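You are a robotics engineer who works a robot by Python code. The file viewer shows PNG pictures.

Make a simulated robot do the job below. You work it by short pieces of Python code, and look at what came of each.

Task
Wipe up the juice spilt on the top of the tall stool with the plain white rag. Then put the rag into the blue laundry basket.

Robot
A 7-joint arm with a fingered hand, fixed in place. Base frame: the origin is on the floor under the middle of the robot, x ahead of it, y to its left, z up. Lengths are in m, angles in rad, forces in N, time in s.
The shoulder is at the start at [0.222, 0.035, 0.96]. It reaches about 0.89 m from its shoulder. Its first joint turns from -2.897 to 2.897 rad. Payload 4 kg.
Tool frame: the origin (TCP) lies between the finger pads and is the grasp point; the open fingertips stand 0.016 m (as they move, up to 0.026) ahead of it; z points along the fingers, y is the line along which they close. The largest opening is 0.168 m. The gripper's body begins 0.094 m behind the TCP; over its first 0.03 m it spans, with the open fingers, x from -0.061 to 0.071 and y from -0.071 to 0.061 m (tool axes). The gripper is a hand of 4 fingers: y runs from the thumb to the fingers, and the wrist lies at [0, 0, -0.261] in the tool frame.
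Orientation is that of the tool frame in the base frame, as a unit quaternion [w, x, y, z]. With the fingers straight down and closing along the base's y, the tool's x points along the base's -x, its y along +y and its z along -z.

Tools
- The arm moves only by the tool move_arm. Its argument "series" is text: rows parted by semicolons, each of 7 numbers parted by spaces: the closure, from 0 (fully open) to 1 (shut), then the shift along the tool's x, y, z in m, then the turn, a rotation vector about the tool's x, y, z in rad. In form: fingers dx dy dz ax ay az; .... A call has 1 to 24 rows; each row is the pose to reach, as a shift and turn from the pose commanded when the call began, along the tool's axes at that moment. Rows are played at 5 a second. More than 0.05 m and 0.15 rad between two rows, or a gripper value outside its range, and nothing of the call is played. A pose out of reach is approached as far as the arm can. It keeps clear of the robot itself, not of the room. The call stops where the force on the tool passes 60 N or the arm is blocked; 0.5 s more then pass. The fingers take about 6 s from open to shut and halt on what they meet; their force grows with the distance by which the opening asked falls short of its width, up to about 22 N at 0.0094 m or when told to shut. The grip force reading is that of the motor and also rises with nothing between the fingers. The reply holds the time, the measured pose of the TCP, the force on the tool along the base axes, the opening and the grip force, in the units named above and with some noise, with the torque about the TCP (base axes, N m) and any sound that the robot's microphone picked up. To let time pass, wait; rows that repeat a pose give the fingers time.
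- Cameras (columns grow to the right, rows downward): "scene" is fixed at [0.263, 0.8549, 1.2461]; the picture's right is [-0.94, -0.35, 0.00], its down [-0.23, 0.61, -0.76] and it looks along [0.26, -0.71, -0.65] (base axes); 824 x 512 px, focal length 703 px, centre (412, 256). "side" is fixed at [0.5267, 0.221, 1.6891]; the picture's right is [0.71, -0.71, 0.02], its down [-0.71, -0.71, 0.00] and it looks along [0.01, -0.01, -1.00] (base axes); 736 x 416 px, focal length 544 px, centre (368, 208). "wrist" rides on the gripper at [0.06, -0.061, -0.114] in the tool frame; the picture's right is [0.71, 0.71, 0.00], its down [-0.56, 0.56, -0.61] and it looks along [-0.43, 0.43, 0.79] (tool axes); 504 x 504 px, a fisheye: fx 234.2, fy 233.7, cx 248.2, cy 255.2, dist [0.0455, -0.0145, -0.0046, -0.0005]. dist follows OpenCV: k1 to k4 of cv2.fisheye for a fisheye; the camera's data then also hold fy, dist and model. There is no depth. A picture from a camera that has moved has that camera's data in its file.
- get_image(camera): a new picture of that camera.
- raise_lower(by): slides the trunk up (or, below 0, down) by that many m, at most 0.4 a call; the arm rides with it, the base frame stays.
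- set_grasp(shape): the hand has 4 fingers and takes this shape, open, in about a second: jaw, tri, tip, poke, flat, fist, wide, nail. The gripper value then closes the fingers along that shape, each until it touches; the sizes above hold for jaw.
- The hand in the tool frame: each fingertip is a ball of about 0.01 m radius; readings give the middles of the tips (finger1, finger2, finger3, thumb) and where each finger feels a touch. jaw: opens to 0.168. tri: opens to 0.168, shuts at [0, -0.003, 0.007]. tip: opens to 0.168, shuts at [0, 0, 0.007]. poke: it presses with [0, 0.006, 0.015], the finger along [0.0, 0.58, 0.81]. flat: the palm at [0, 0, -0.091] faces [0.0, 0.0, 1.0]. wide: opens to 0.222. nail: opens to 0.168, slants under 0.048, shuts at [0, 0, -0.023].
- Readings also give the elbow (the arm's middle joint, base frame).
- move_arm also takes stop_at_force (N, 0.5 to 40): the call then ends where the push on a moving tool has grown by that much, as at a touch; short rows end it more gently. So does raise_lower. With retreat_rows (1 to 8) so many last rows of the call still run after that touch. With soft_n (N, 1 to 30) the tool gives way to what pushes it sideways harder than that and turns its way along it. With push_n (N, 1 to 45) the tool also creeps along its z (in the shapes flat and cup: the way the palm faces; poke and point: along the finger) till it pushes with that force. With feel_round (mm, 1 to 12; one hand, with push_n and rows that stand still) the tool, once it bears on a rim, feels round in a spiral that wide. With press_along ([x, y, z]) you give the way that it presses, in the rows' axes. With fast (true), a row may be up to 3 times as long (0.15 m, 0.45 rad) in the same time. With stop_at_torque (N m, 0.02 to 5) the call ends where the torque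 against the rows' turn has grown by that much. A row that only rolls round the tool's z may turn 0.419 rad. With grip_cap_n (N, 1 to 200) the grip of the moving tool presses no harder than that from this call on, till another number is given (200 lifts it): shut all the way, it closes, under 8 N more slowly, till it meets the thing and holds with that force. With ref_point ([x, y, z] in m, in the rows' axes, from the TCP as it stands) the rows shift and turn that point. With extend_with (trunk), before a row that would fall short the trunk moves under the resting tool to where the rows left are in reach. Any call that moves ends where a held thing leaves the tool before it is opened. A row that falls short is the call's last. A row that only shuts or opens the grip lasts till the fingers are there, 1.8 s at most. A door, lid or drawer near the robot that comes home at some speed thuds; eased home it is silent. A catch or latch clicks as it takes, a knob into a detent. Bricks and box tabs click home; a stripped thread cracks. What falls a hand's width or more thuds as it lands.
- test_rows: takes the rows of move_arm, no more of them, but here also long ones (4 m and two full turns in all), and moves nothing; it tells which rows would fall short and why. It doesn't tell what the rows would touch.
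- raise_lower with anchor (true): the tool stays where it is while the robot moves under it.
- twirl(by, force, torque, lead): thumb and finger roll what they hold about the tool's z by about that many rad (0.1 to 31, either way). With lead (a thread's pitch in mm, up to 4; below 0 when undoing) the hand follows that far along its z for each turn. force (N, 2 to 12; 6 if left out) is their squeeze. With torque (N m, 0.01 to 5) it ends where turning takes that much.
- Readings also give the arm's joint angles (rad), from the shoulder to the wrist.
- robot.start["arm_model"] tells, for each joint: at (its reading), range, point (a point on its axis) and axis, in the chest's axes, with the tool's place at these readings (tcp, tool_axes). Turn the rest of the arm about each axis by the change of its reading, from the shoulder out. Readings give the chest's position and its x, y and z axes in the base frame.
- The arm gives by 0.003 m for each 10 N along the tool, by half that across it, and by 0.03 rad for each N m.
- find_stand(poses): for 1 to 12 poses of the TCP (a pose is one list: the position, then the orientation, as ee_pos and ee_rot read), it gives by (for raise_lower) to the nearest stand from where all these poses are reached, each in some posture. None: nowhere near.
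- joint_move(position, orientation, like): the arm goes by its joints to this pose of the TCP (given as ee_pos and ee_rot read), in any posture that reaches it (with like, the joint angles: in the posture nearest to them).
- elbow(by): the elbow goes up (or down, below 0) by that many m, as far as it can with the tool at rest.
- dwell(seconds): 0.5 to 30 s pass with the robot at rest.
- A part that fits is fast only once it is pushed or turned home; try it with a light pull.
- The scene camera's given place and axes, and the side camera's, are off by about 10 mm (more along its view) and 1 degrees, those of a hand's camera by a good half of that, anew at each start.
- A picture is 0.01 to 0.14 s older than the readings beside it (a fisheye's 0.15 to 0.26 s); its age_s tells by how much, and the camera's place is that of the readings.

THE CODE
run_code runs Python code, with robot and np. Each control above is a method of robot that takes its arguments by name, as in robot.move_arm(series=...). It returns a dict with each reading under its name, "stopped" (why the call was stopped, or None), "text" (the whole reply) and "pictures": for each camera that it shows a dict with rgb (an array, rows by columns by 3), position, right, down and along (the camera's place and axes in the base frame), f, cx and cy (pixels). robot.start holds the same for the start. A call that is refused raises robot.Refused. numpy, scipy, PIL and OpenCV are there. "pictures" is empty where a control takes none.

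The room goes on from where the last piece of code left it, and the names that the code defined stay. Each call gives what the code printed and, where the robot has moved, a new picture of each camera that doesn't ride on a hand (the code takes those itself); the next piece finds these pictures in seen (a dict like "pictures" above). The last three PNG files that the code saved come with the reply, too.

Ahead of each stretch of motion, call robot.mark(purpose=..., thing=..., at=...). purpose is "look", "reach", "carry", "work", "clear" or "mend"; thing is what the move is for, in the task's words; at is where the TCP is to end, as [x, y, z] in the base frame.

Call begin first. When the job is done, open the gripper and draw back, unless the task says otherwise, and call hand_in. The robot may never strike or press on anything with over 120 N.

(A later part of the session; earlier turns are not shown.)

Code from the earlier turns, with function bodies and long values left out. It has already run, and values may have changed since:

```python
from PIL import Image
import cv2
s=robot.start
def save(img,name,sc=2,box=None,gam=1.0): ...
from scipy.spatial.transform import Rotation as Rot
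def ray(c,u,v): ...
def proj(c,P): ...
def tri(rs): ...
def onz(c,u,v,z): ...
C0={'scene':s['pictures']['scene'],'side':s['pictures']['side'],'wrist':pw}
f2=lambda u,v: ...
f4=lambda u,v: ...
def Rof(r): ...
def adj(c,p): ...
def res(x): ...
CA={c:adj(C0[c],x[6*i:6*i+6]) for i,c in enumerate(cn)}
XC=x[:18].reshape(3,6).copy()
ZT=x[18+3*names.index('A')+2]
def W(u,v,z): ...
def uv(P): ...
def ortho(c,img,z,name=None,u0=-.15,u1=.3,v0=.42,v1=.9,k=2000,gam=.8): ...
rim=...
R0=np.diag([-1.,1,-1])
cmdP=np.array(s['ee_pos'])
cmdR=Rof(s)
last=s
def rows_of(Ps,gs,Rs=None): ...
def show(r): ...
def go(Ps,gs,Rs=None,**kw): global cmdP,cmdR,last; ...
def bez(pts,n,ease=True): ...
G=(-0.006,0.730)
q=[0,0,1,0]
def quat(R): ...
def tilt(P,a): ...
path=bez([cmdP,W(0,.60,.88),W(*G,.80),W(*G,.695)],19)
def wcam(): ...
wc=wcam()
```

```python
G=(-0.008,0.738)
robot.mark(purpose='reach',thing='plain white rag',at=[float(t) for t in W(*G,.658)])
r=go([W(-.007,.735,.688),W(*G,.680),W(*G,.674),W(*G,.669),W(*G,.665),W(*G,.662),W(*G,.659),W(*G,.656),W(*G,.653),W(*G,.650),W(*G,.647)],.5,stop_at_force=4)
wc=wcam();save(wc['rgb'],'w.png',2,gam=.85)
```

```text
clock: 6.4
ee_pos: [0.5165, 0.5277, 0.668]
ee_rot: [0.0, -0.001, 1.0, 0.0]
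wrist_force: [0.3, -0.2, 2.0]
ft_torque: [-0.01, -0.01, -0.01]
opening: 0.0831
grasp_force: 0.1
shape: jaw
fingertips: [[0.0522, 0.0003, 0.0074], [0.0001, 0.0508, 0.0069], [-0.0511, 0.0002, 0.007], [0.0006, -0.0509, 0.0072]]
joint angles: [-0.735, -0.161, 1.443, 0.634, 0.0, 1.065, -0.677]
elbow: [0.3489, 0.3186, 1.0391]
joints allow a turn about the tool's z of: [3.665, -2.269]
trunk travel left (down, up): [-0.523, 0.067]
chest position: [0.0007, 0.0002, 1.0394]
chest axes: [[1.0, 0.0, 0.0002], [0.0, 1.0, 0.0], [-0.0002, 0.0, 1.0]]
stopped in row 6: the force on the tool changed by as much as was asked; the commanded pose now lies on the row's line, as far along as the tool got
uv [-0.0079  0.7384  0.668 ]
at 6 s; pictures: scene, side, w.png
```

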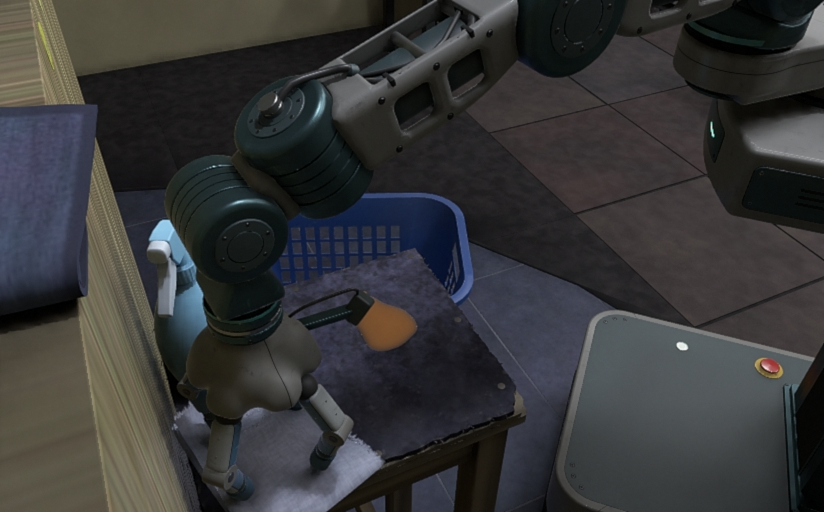

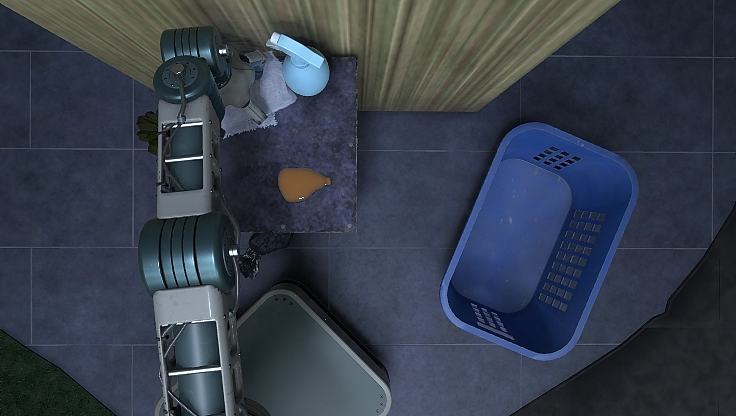

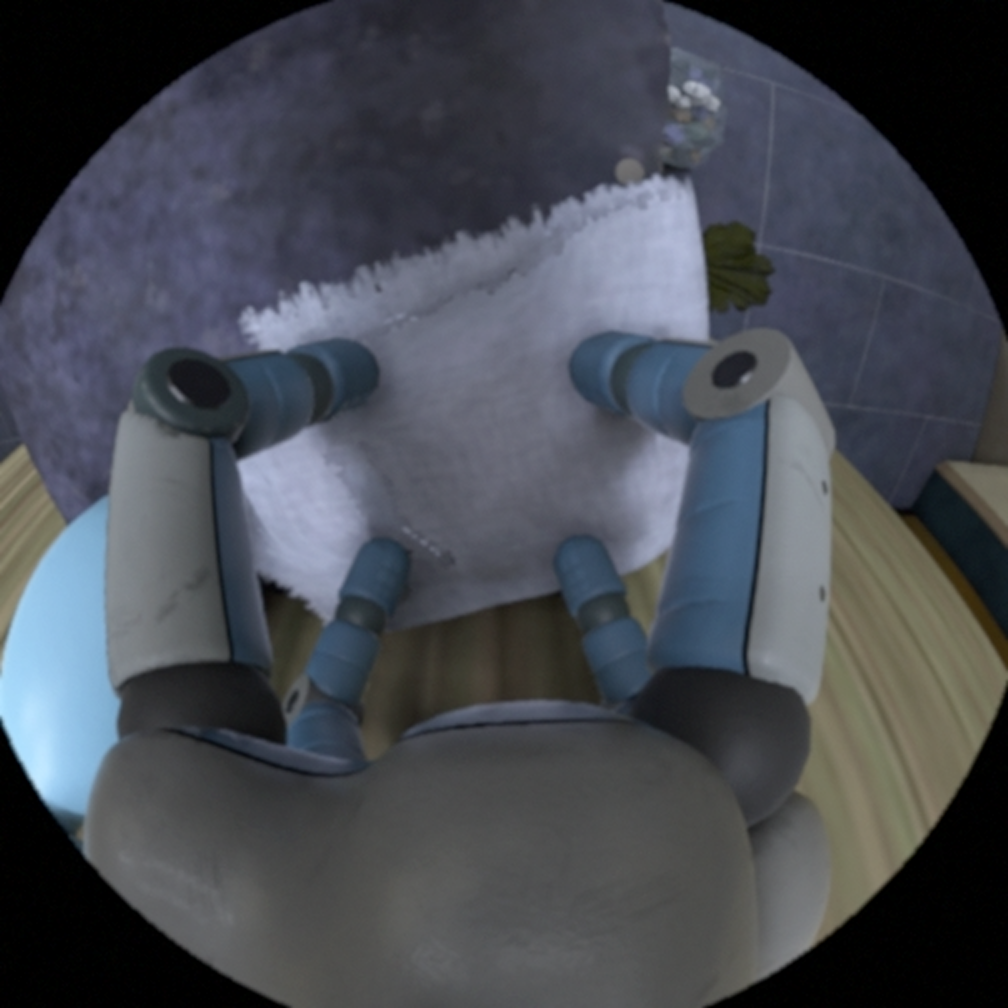

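```python
robot.mark(purpose='reach',thing='plain white rag',at=[float(t) for t in W(*G,.666)])
r=go([cmdP]*5,[.5,.5,.5,.78,1.0],push_n=6)
wc=wcam();save(wc['rgb'],'w.png',2,gam=.85)
```

```text
clock: 9.2
ee_pos: [0.5161, 0.5272, 0.6661]
ee_rot: [0.0, -0.001, 1.0, 0.001]
wrist_force: [-0.2, -0.6, 5.7]
mean force: [-0.06, -0.18, 4.35]
ft_torque: [-0.05, 0.04, 0.01]
opening: 0.0347
grasp_force: 21.8
shape: jaw
fingertips: [[0.02, 0.0006, 0.0036], [0.0002, 0.0209, 0.0031], [-0.018, -0.0003, 0.0026], [0.0003, -0.019, 0.0041]]
joint angles: [-0.738, -0.155, 1.457, 0.618, 0.0, 1.065, -0.679]
elbow: [0.3475, 0.3195, 1.0357]
joints allow a turn about the tool's z of: [3.665, -2.269]
trunk travel left (down, up): [-0.523, 0.067]
chest position: [0.0005, 0.0, 1.0396]
chest axes: [[1.0, 0.0, 0.0004], [0.0, 1.0, 0.0002], [-0.0004, -0.0002, 1.0]]
uv [-0.0078  0.7377  0.6661]
at 9 s; pictures: scene, side, w.png
```

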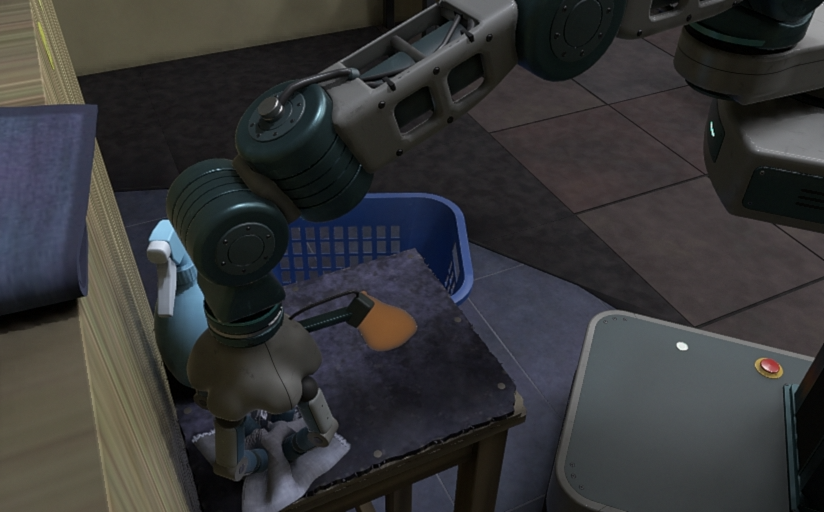

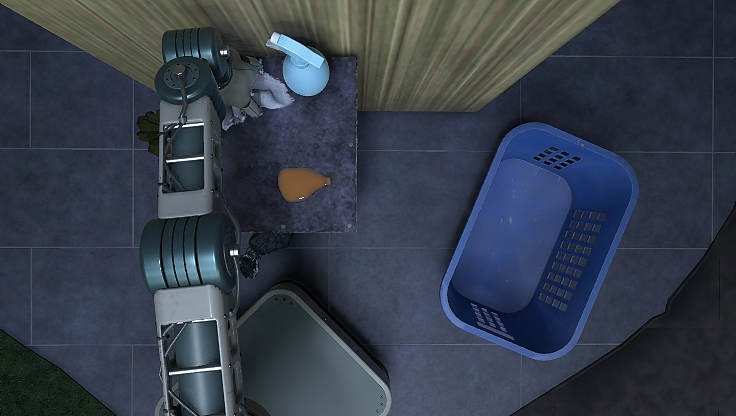

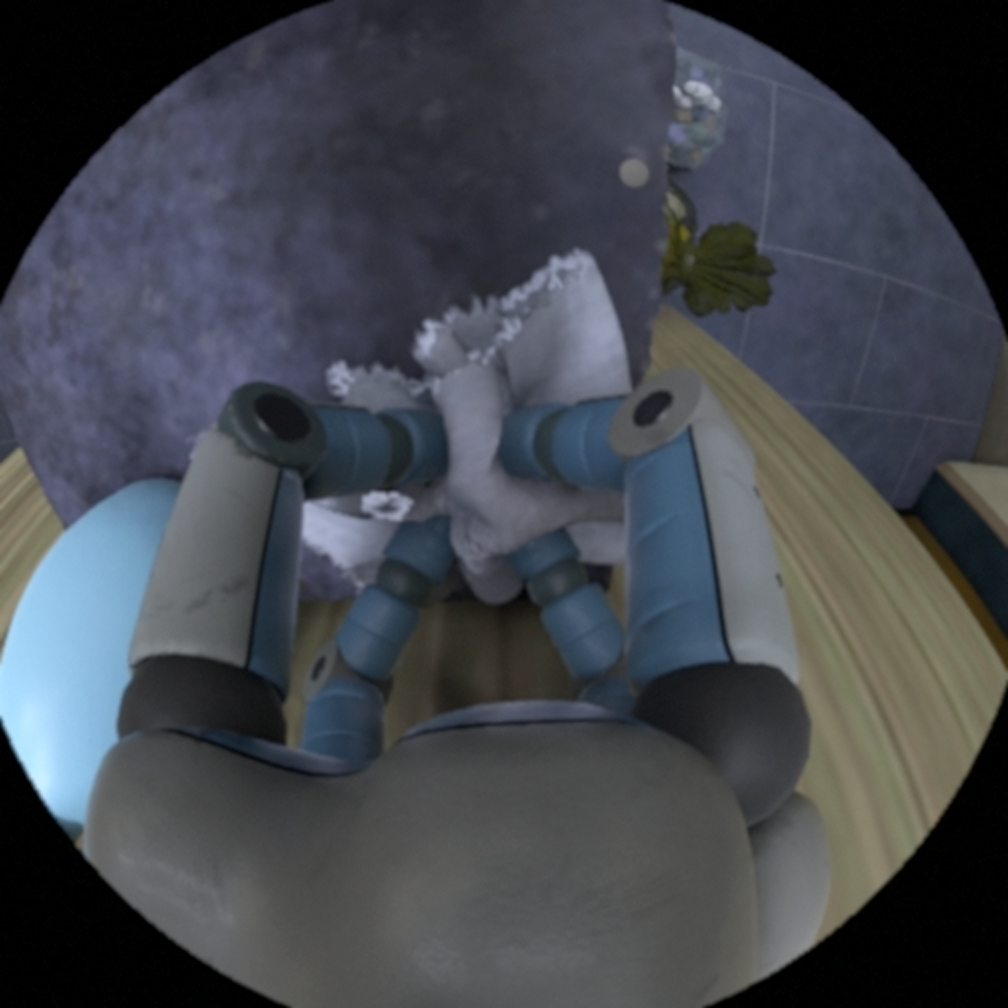

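```python
S=(0.168,0.573)
robot.mark(purpose='carry',thing='plain white rag',at=[float(t) for t in W(*S,.705)])
path=bez([cmdP,W(-.008,.730,.76),W(.02,.60,.76),W(*S,.77),W(*S,.705)],15)
r=go(path,1.0)
wc=wcam();save(wc['rgb'],'w.png',2,gam=.85)
```

```text
clock: 12.7
ee_pos: [0.5255, 0.2853, 0.7033]
ee_rot: [0.0, -0.001, 1.0, 0.0]
wrist_force: [0.4, 0.2, 1.2]
ft_torque: [0.0, -0.02, 0.02]
opening: 0.0336
grasp_force: 22.0
shape: jaw
fingertips: [[0.02, 0.0006, 0.0036], [-0.0004, 0.0209, 0.0042], [-0.018, -0.0003, 0.0026], [0.0003, -0.019, 0.0041]]
joint angles: [-0.239, -0.442, 0.815, 1.798, 0.0, 0.527, -0.89]
elbow: [0.3878, 0.1741, 1.1935]
joints allow a turn about the tool's z of: [4.189, -2.269]
trunk travel left (down, up): [-0.523, 0.067]
chest position: [0.0008, 0.0003, 1.0395]
chest axes: [[1.0, 0.0, 0.0001], [0.0, 1.0, -0.0001], [-0.0001, 0.0001, 1.0]]
uv [0.1698 0.5733 0.7033]
at 13 s; pictures: scene, side, w.png
```

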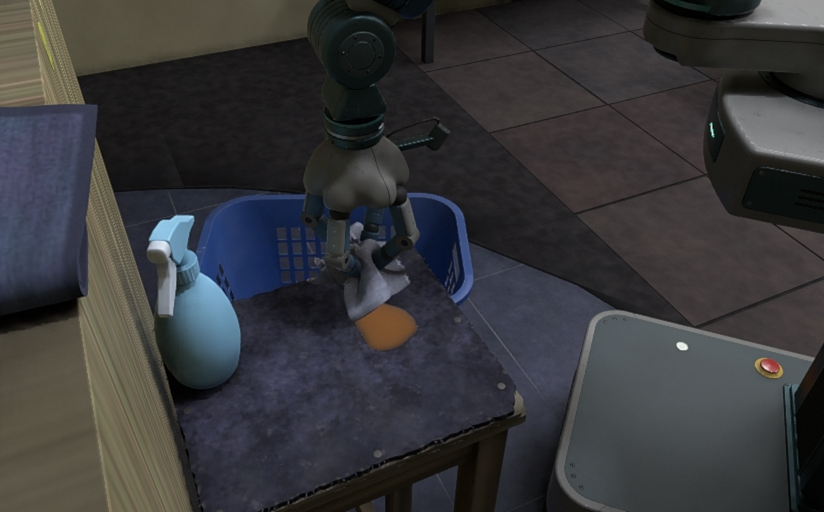

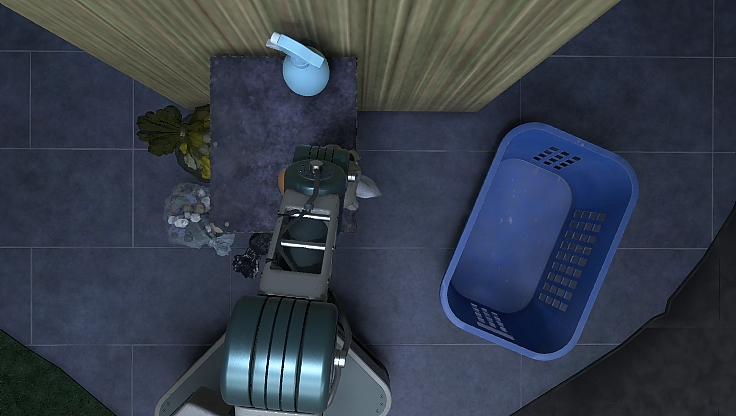

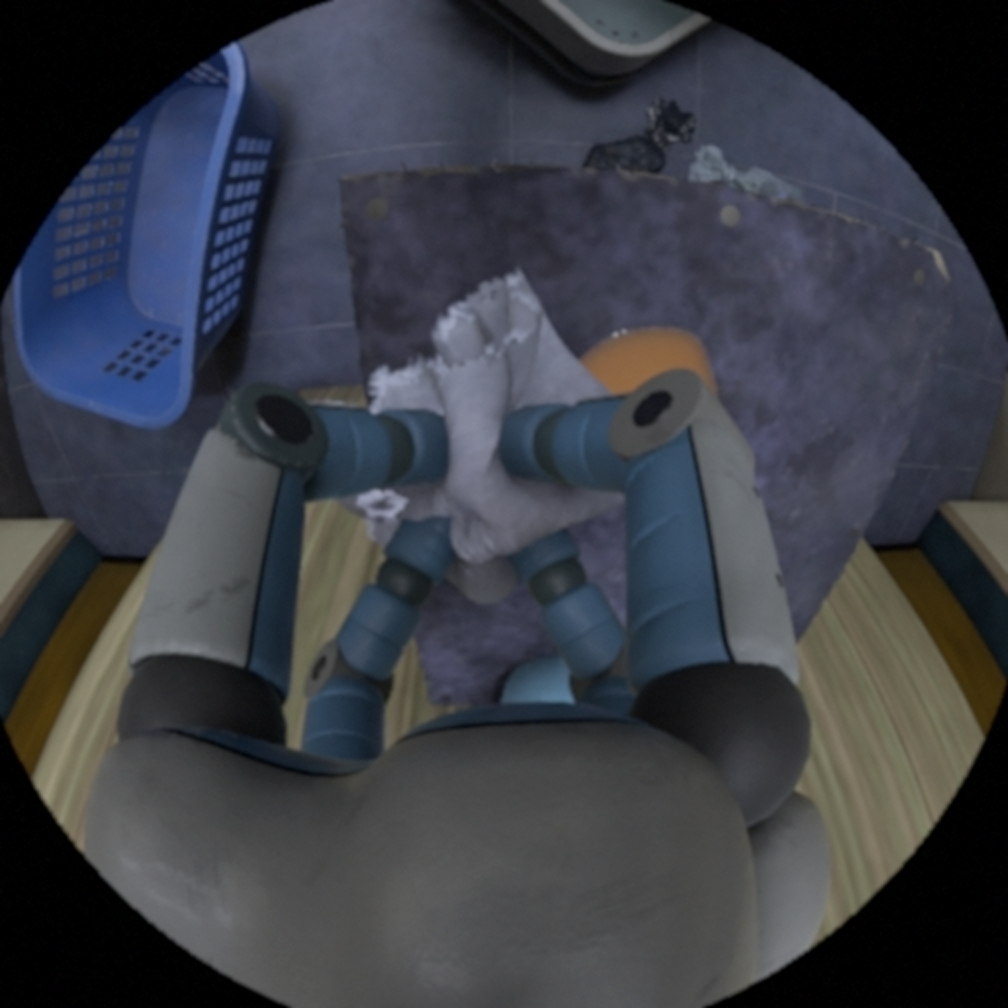

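```python
S=(0.174,0.574)
robot.mark(purpose='work',thing='juice on the top of the tall stool',at=[float(t) for t in W(.025,.570,.665)])
r=go([W(.171,.574,.695),W(*S,.685),W(*S,.678),W(*S,.673),W(*S,.669),W(*S,.666),W(*S,.663),W(*S,.660),W(*S,.657),W(*S,.654)],1.0,stop_at_force=4)
if r['stopped']:
    z=cmdP[2]
    path=bez([cmdP,W(.025,.570,z)],22)
    r=go(path,1.0,push_n=6)
wc=wcam();save(wc['rgb'],'w.png',2,gam=.85)
def scam(n='scene'):
    return robot.get_image(camera=n)['pictures'][n]['rgb']
save(scam(),'c.png',3,(220,200,540,480),gam=.8)
```

```text
clock: 15.1
ee_pos: [0.5296, 0.2829, 0.6684]
ee_rot: [0.0, -0.001, 1.0, 0.0]
wrist_force: [-0.6, -0.6, 2.1]
ft_torque: [0.01, -0.01, 0.01]
opening: 0.0336
grasp_force: 21.7
shape: jaw
fingertips: [[0.02, 0.0006, 0.0036], [-0.0004, 0.0209, 0.0042], [-0.018, -0.0003, 0.0026], [0.0003, -0.019, 0.0041]]
joint angles: [-0.237, -0.429, 0.925, 1.749, 0.0, 0.468, -0.904]
elbow: [0.4061, 0.1817, 1.1707]
joints allow a turn about the tool's z of: [4.189, -2.094]
trunk travel left (down, up): [-0.523, 0.067]
chest position: [0.0008, 0.0003, 1.0395]
chest axes: [[1.0, 0.0, 0.0001], [0.0, 1.0, -0.0001], [-0.0001, 0.0001, 1.0]]
stopped in row 7: the force on the tool changed by as much as was asked; the commanded pose now lies on the row's line, as far along as the tool got
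uv [0.1744 0.5745 0.6684]
clock: 20.0
ee_pos: [0.4215, 0.3814, 0.666]
ee_rot: [0.001, 0.0, 1.0, -0.002]
wrist_force: [1.7, -1.0, 6.3]
ft_torque: [-0.05, -0.03, 0.02]
opening: 0.0336
grasp_force: 21.9
shape: jaw
fingertips: [[0.02, 0.0006, 0.0036], [-0.0004, 0.0209, 0.0042], [-0.018, -0.0003, 0.0026], [0.0003, -0.019, 0.0041]]
joint angles: [-0.449, -0.527, 0.901, 1.826, 0.003, 0.417, -0.595]
elbow: [0.3368, 0.2605, 1.1768]
joints allow a turn about the tool's z of: [3.84, -2.443]
trunk travel left (down, up): [-0.523, 0.067]
chest position: [0.0008, 0.0001, 1.0395]
chest axes: [[1.0, 0.0, 0.0001], [0.0, 1.0, 0.0002], [-0.0001, -0.0002, 1.0]]
uv [0.0284 0.5677 0.666 ]
at 20 s; pictures: scene, side, w.png, c.png
```

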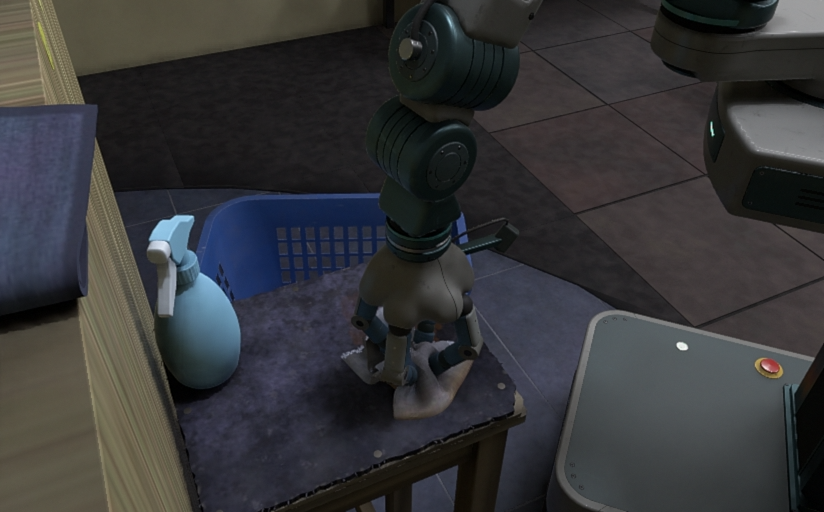

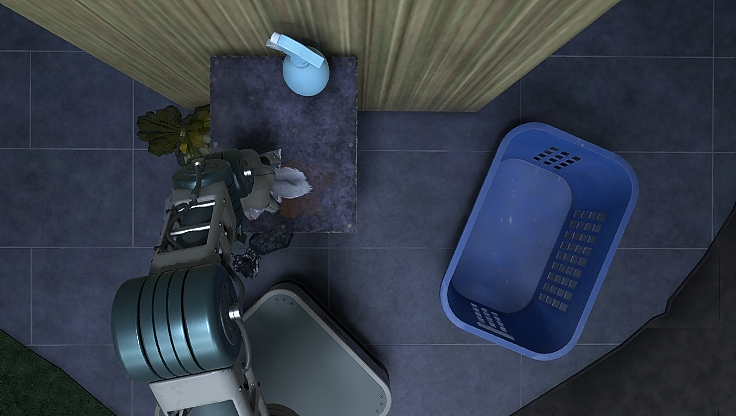

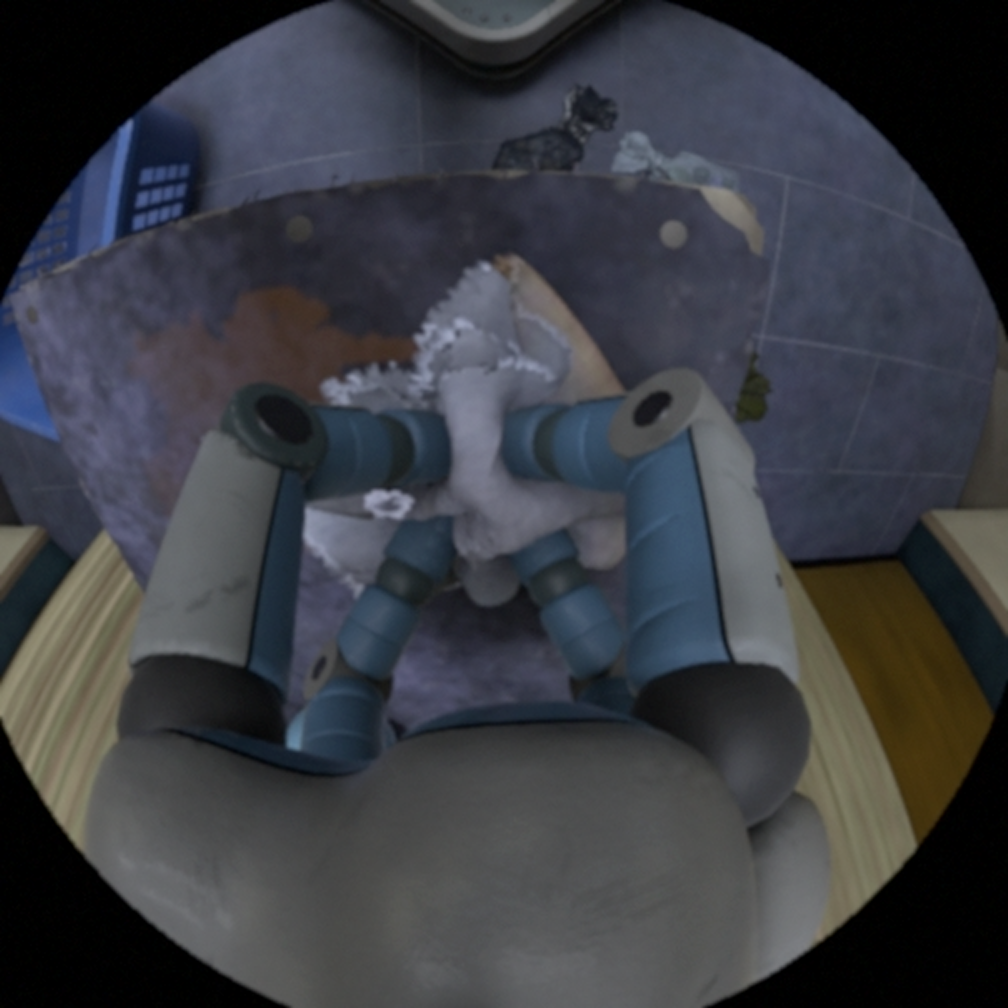

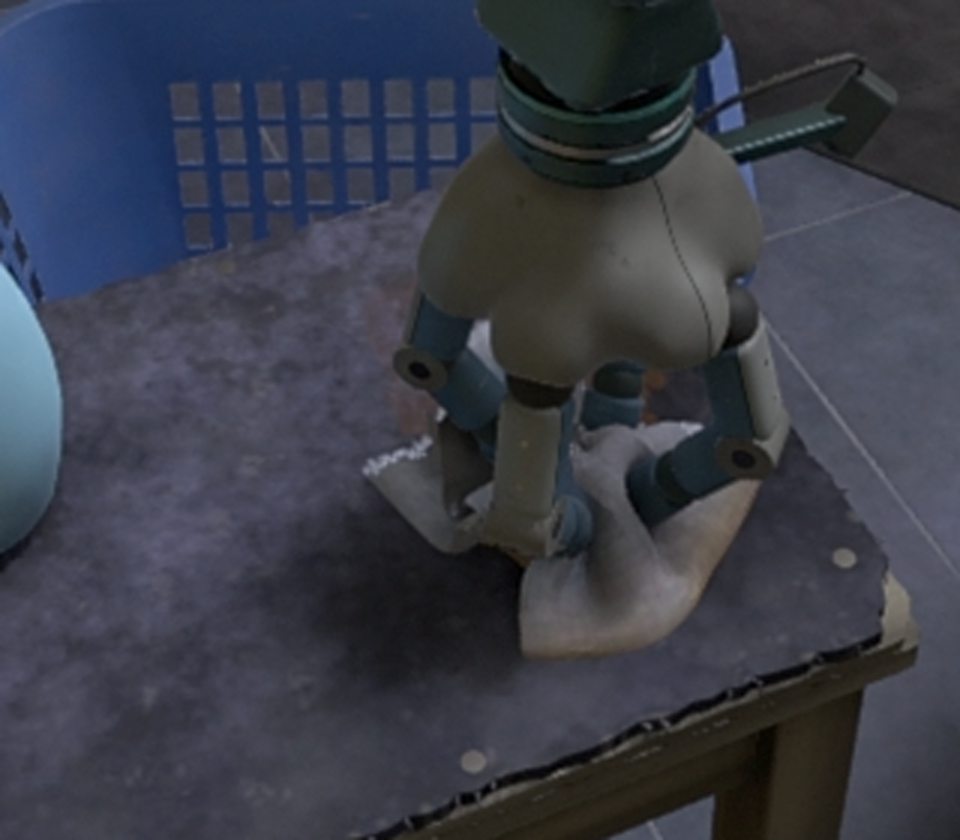

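```python
def avg(n,k=4):
    return np.mean([scam(n).astype(float) for i in range(k)],0).astype(np.uint8)
kw=dict(u0=-.08,u1=.24,v0=.46,v1=.70,k=3000,gam=.65)
ortho(CA['side'],avg('side'),ZT,'a.png',**kw);ortho(wc,wc['rgb'],ZT,'b.png',**kw);
```

```text
at 20 s; pictures: a.png, b.png
```

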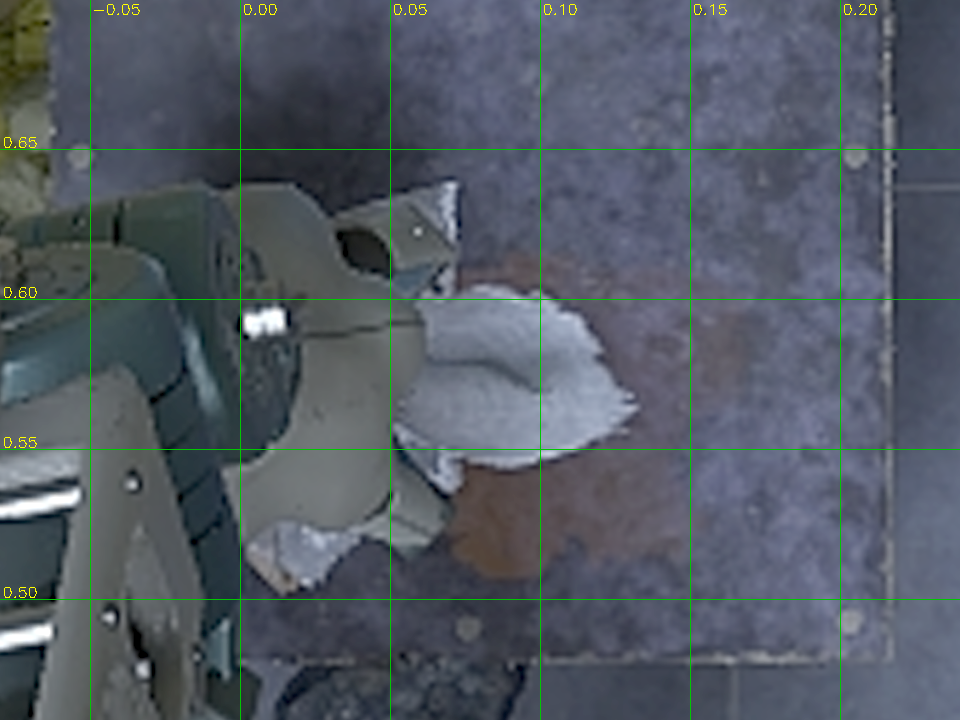

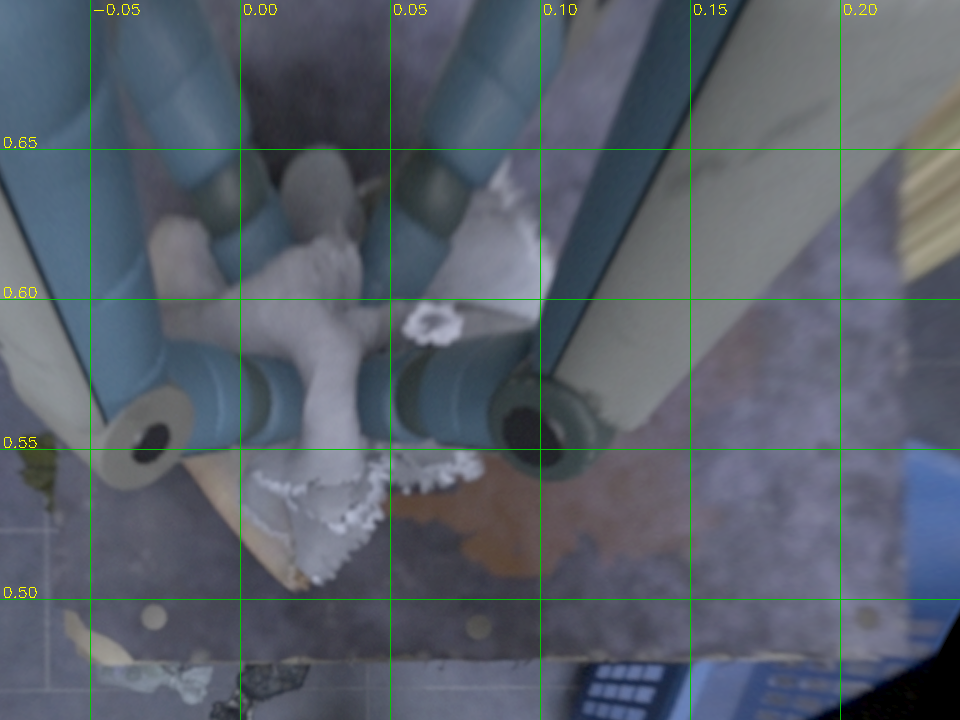

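```python
from scipy.interpolate import CubicSpline,PchipInterpolator
def spl(pts,n):
    pts=np.array(pts);d=np.r_[0,np.cumsum(np.linalg.norm(np.diff(pts,axis=0),axis=1))]
    Cc=PchipInterpolator(d,pts)(np.linspace(0,d[-1],500))
    L=np.r_[0,np.cumsum(np.linalg.norm(np.diff(Cc,axis=0),axis=1))]
    t=np.arange(1,n+1)/n;t=.75*t+.25*(.5-.5*np.cos(np.pi*t))
    return np.array([np.interp(t*L[-1],L,Cc[:,k]) for k in range(3)]).T
def wipe(uvs,n,f=7):
    z=cmdP[2]
    robot.mark(purpose='work',thing='juice on the top of the tall stool',at=[float(t) for t in W(*uvs[-1],z)])
    return go(spl([cmdP]+[W(a,b,z) for a,b in uvs],n),1.0,push_n=f)
r=wipe([(.035,.588),(.06,.598),(.15,.598),(.175,.585),(.18,.565)],20)
ortho(CA['scene'],avg('scene'),ZT,'c.png',**kw)
if not r['stopped']:
    r=wipe([(.172,.544),(.15,.534),(.06,.532),(-.005,.536)],24)
wc=wcam()
ortho(CA['side'],avg('side'),ZT,'a.png',**kw);ortho(wc,wc['rgb'],ZT,'b.png',**kw);
```

```text
clock: 24.5
ee_pos: [0.5271, 0.2769, 0.6652]
ee_rot: [0.002, -0.001, 1.0, 0.002]
wrist_force: [2.4, 2.4, 6.2]
ft_torque: [0.03, -0.02, 0.01]
opening: 0.0336
grasp_force: 22.2
shape: jaw
fingertips: [[0.02, 0.0006, 0.0036], [-0.0004, 0.0209, 0.0042], [-0.018, -0.0003, 0.0026], [0.0003, -0.019, 0.0041]]
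joint angles: [-0.234, -0.428, 0.92, 1.778, -0.002, 0.438, -0.909]
elbow: [0.4019, 0.1813, 1.1691]
joints allow a turn about the tool's z of: [4.189, -2.094]
trunk travel left (down, up): [-0.523, 0.067]
chest position: [0.0007, 0.0003, 1.0395]
chest axes: [[1.0, -0.0002, 0.0002], [0.0002, 1.0, -0.0001], [-0.0002, 0.0001, 1.0]]
uv [0.1769 0.5685 0.6652]
clock: 29.8
ee_pos: [0.3743, 0.3791, 0.6661]
ee_rot: [0.001, 0.002, 1.0, -0.002]
wrist_force: [2.0, -1.9, 6.6]
ft_torque: [-0.06, -0.04, 0.01]
opening: 0.0336
grasp_force: 22.1
shape: jaw
fingertips: [[0.02, 0.0006, 0.0036], [-0.0004, 0.0209, 0.0042], [-0.018, -0.0003, 0.0026], [0.0003, -0.019, 0.0041]]
joint angles: [-0.496, -0.567, 0.845, 1.972, 0.003, 0.326, -0.51]
elbow: [0.3109, 0.2688, 1.1849]
joints allow a turn about the tool's z of: [3.84, -2.618]
trunk travel left (down, up): [-0.523, 0.067]
chest position: [0.0008, 0.0, 1.0395]
chest axes: [[1.0, 0.0, 0.0002], [0.0, 1.0, 0.0002], [-0.0002, -0.0002, 1.0]]
uv [-0.0034  0.5327  0.6661]
at 30 s; pictures: scene, side, c.png, a.png, b.png
```

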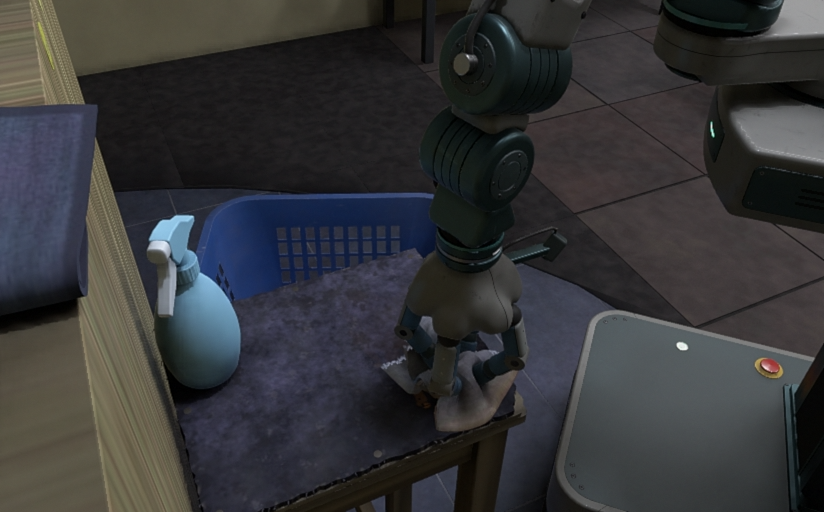

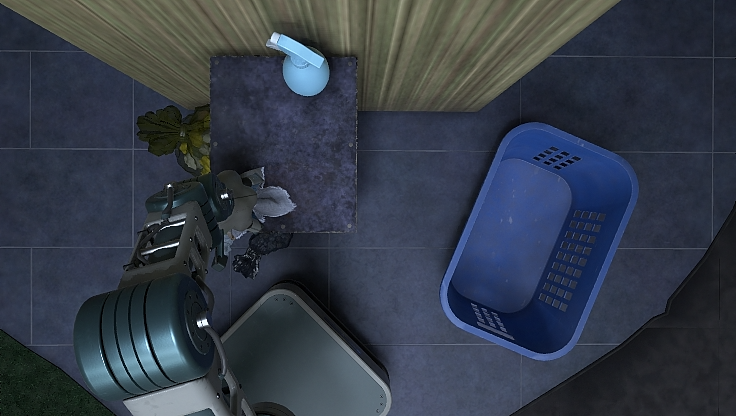

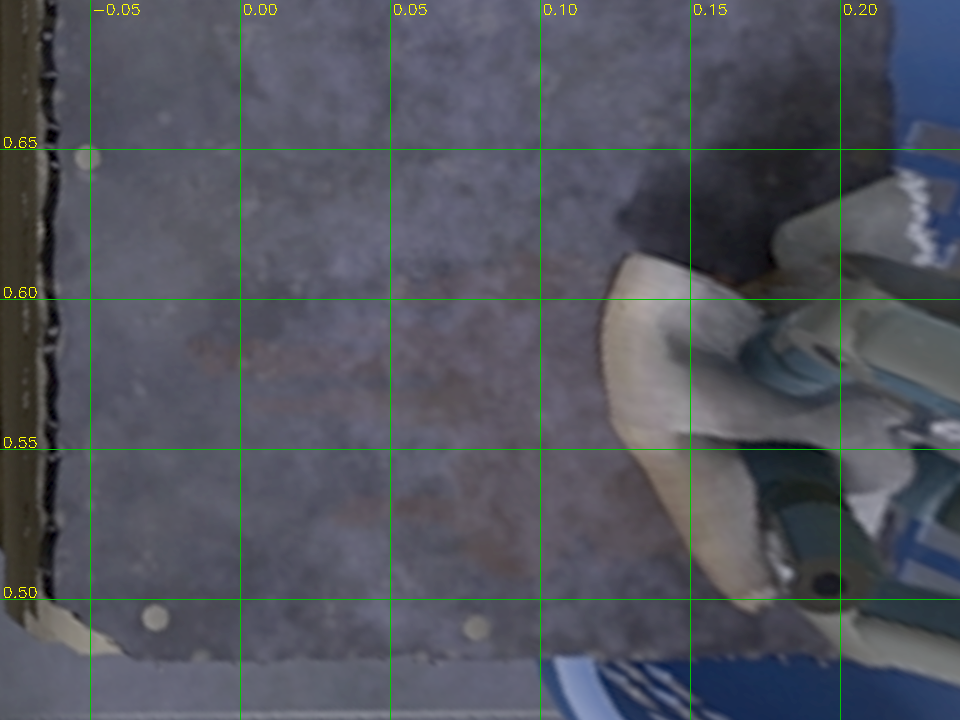

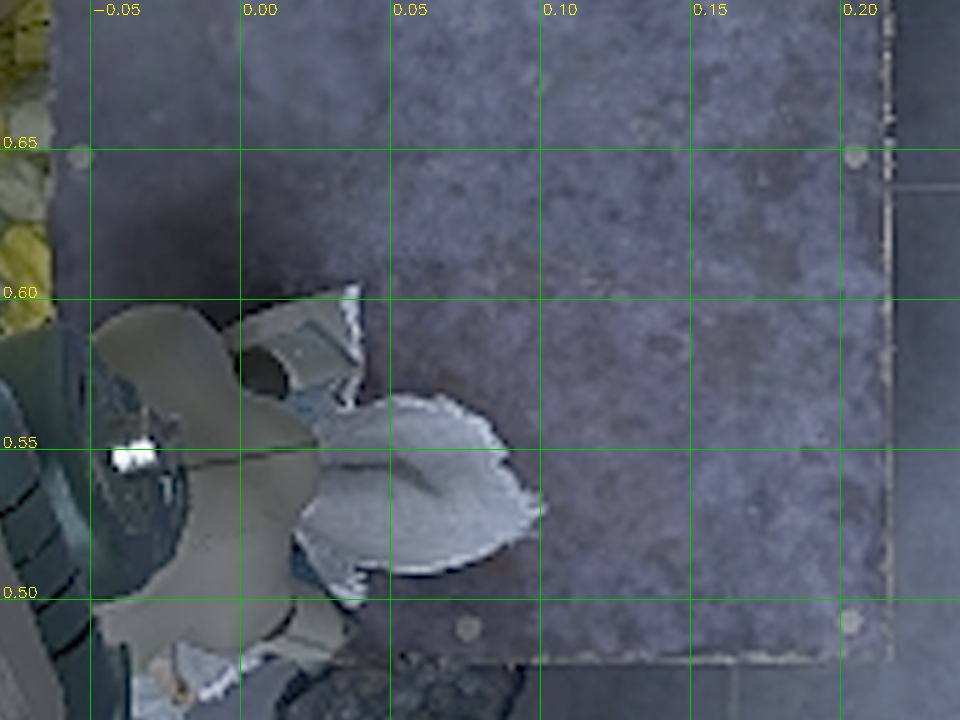

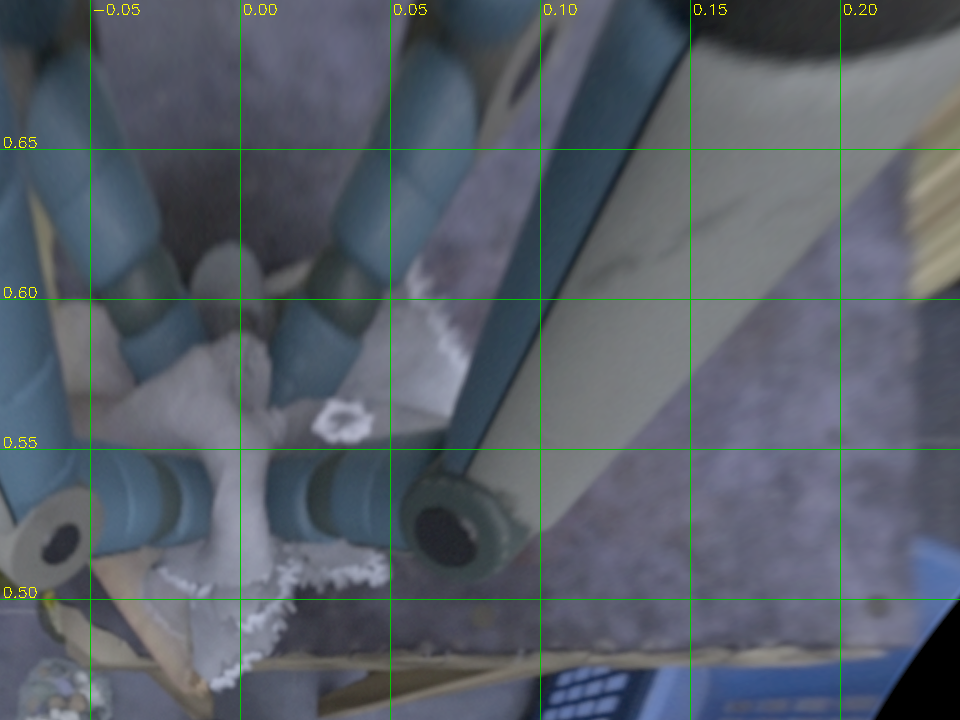

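```python
def red(c,img,sig=8):
    o=ortho(c,img,ZT,None,**{**kw,'gam':1.0}).astype(np.float32)
    o=cv2.GaussianBlur(o,(0,0),sig)+2
    return np.log(o[...,0]/o[...,1])+.15*np.log(o[...,1]/o[...,2])
def redmap(n,img,name):
    a=red(CA[n],img);b=red(CA[n],C0[n]['rgb'])
    a-=np.median(a[20:150,480:840]);b-=np.median(b[20:150,480:840])
    o=[]
    for m in(a,b):
        t=cv2.applyColorMap(np.clip((m+.05)/.25*255,0,255).astype(np.uint8),cv2.COLORMAP_INFERNO)[...,::-1].copy()
        for q in np.arange(-.05,.24,.05):
            X=int((q+.08)*3000);cv2.line(t,(X,0),(X,720),(0,160,0),1);cv2.putText(t,'%.2f'%q,(X+2,18),0,.6,(255,255,0),1)
        for q in np.arange(.5,.7,.05):
            Y=int((.7-q)*3000);cv2.line(t,(0,Y),(960,Y),(0,160,0),1);cv2.putText(t,'%.2f'%q,(2,Y-2),0,.6,(255,255,0),1)
        o.append(t)
    Image.fromarray(cv2.resize(np.hstack(o),None,fx=.8,fy=.8,interpolation=cv2.INTER_AREA)).save(name)
r=wipe([(-.012,.56),(.0,.585),(.04,.60),(.14,.602),(.168,.59),(.175,.568)],24)
redmap('scene',avg('scene',8),'c.png')
if not r['stopped']:
    r=wipe([(.168,.549),(.145,.540),(.06,.545),(-.005,.555)],24)
wc=wcam()
im=avg('side',8)
ortho(CA['side'],im,ZT,'a.png',**kw);redmap('side',im,'b.png')
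```

```text
clock: 35.0
ee_pos: [0.5264, 0.2821, 0.6659]
ee_rot: [0.003, 0.0, 1.0, 0.003]
wrist_force: [1.4, 2.4, 7.4]
ft_torque: [0.04, -0.05, 0.02]
opening: 0.0336
grasp_force: 21.7
shape: jaw
fingertips: [[0.02, 0.0006, 0.0036], [-0.0004, 0.0209, 0.0042], [-0.018, -0.0003, 0.0026], [0.0003, -0.019, 0.0041]]
joint angles: [-0.257, -0.407, 0.922, 1.772, -0.002, 0.44, -0.909]
elbow: [0.4021, 0.1813, 1.1717]
joints allow a turn about the tool's z of: [4.189, -2.094]
trunk travel left (down, up): [-0.523, 0.067]
chest position: [0.0007, 0.0002, 1.0395]
chest axes: [[1.0, -0.0002, 0.0003], [0.0002, 1.0, 0.0], [-0.0003, 0.0, 1.0]]
uv [0.1727 0.5717 0.6659]
clock: 40.5
ee_pos: [0.3888, 0.3927, 0.6663]
ee_rot: [0.001, 0.0, 1.0, -0.002]
wrist_force: [1.4, -2.1, 7.6]
ft_torque: [-0.03, 0.01, -0.01]
opening: 0.0336
grasp_force: 22.1
shape: jaw
fingertips: [[0.02, 0.0006, 0.0036], [-0.0004, 0.0209, 0.0042], [-0.018, -0.0003, 0.0026], [0.0003, -0.019, 0.0041]]
joint angles: [-0.515, -0.524, 0.873, 1.899, 0.003, 0.372, -0.532]
elbow: [0.3193, 0.2773, 1.1833]
joints allow a turn about the tool's z of: [3.84, -2.618]
trunk travel left (down, up): [-0.523, 0.067]
chest position: [0.0008, -0.0001, 1.0395]
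chest axes: [[1.0, 0.0, 0.0001], [0.0, 1.0, 0.0004], [-0.0001, -0.0004, 1.0]]
uv [-0.0028  0.5526  0.6663]
at 41 s; pictures: scene, side, c.png, a.png, b.png
```

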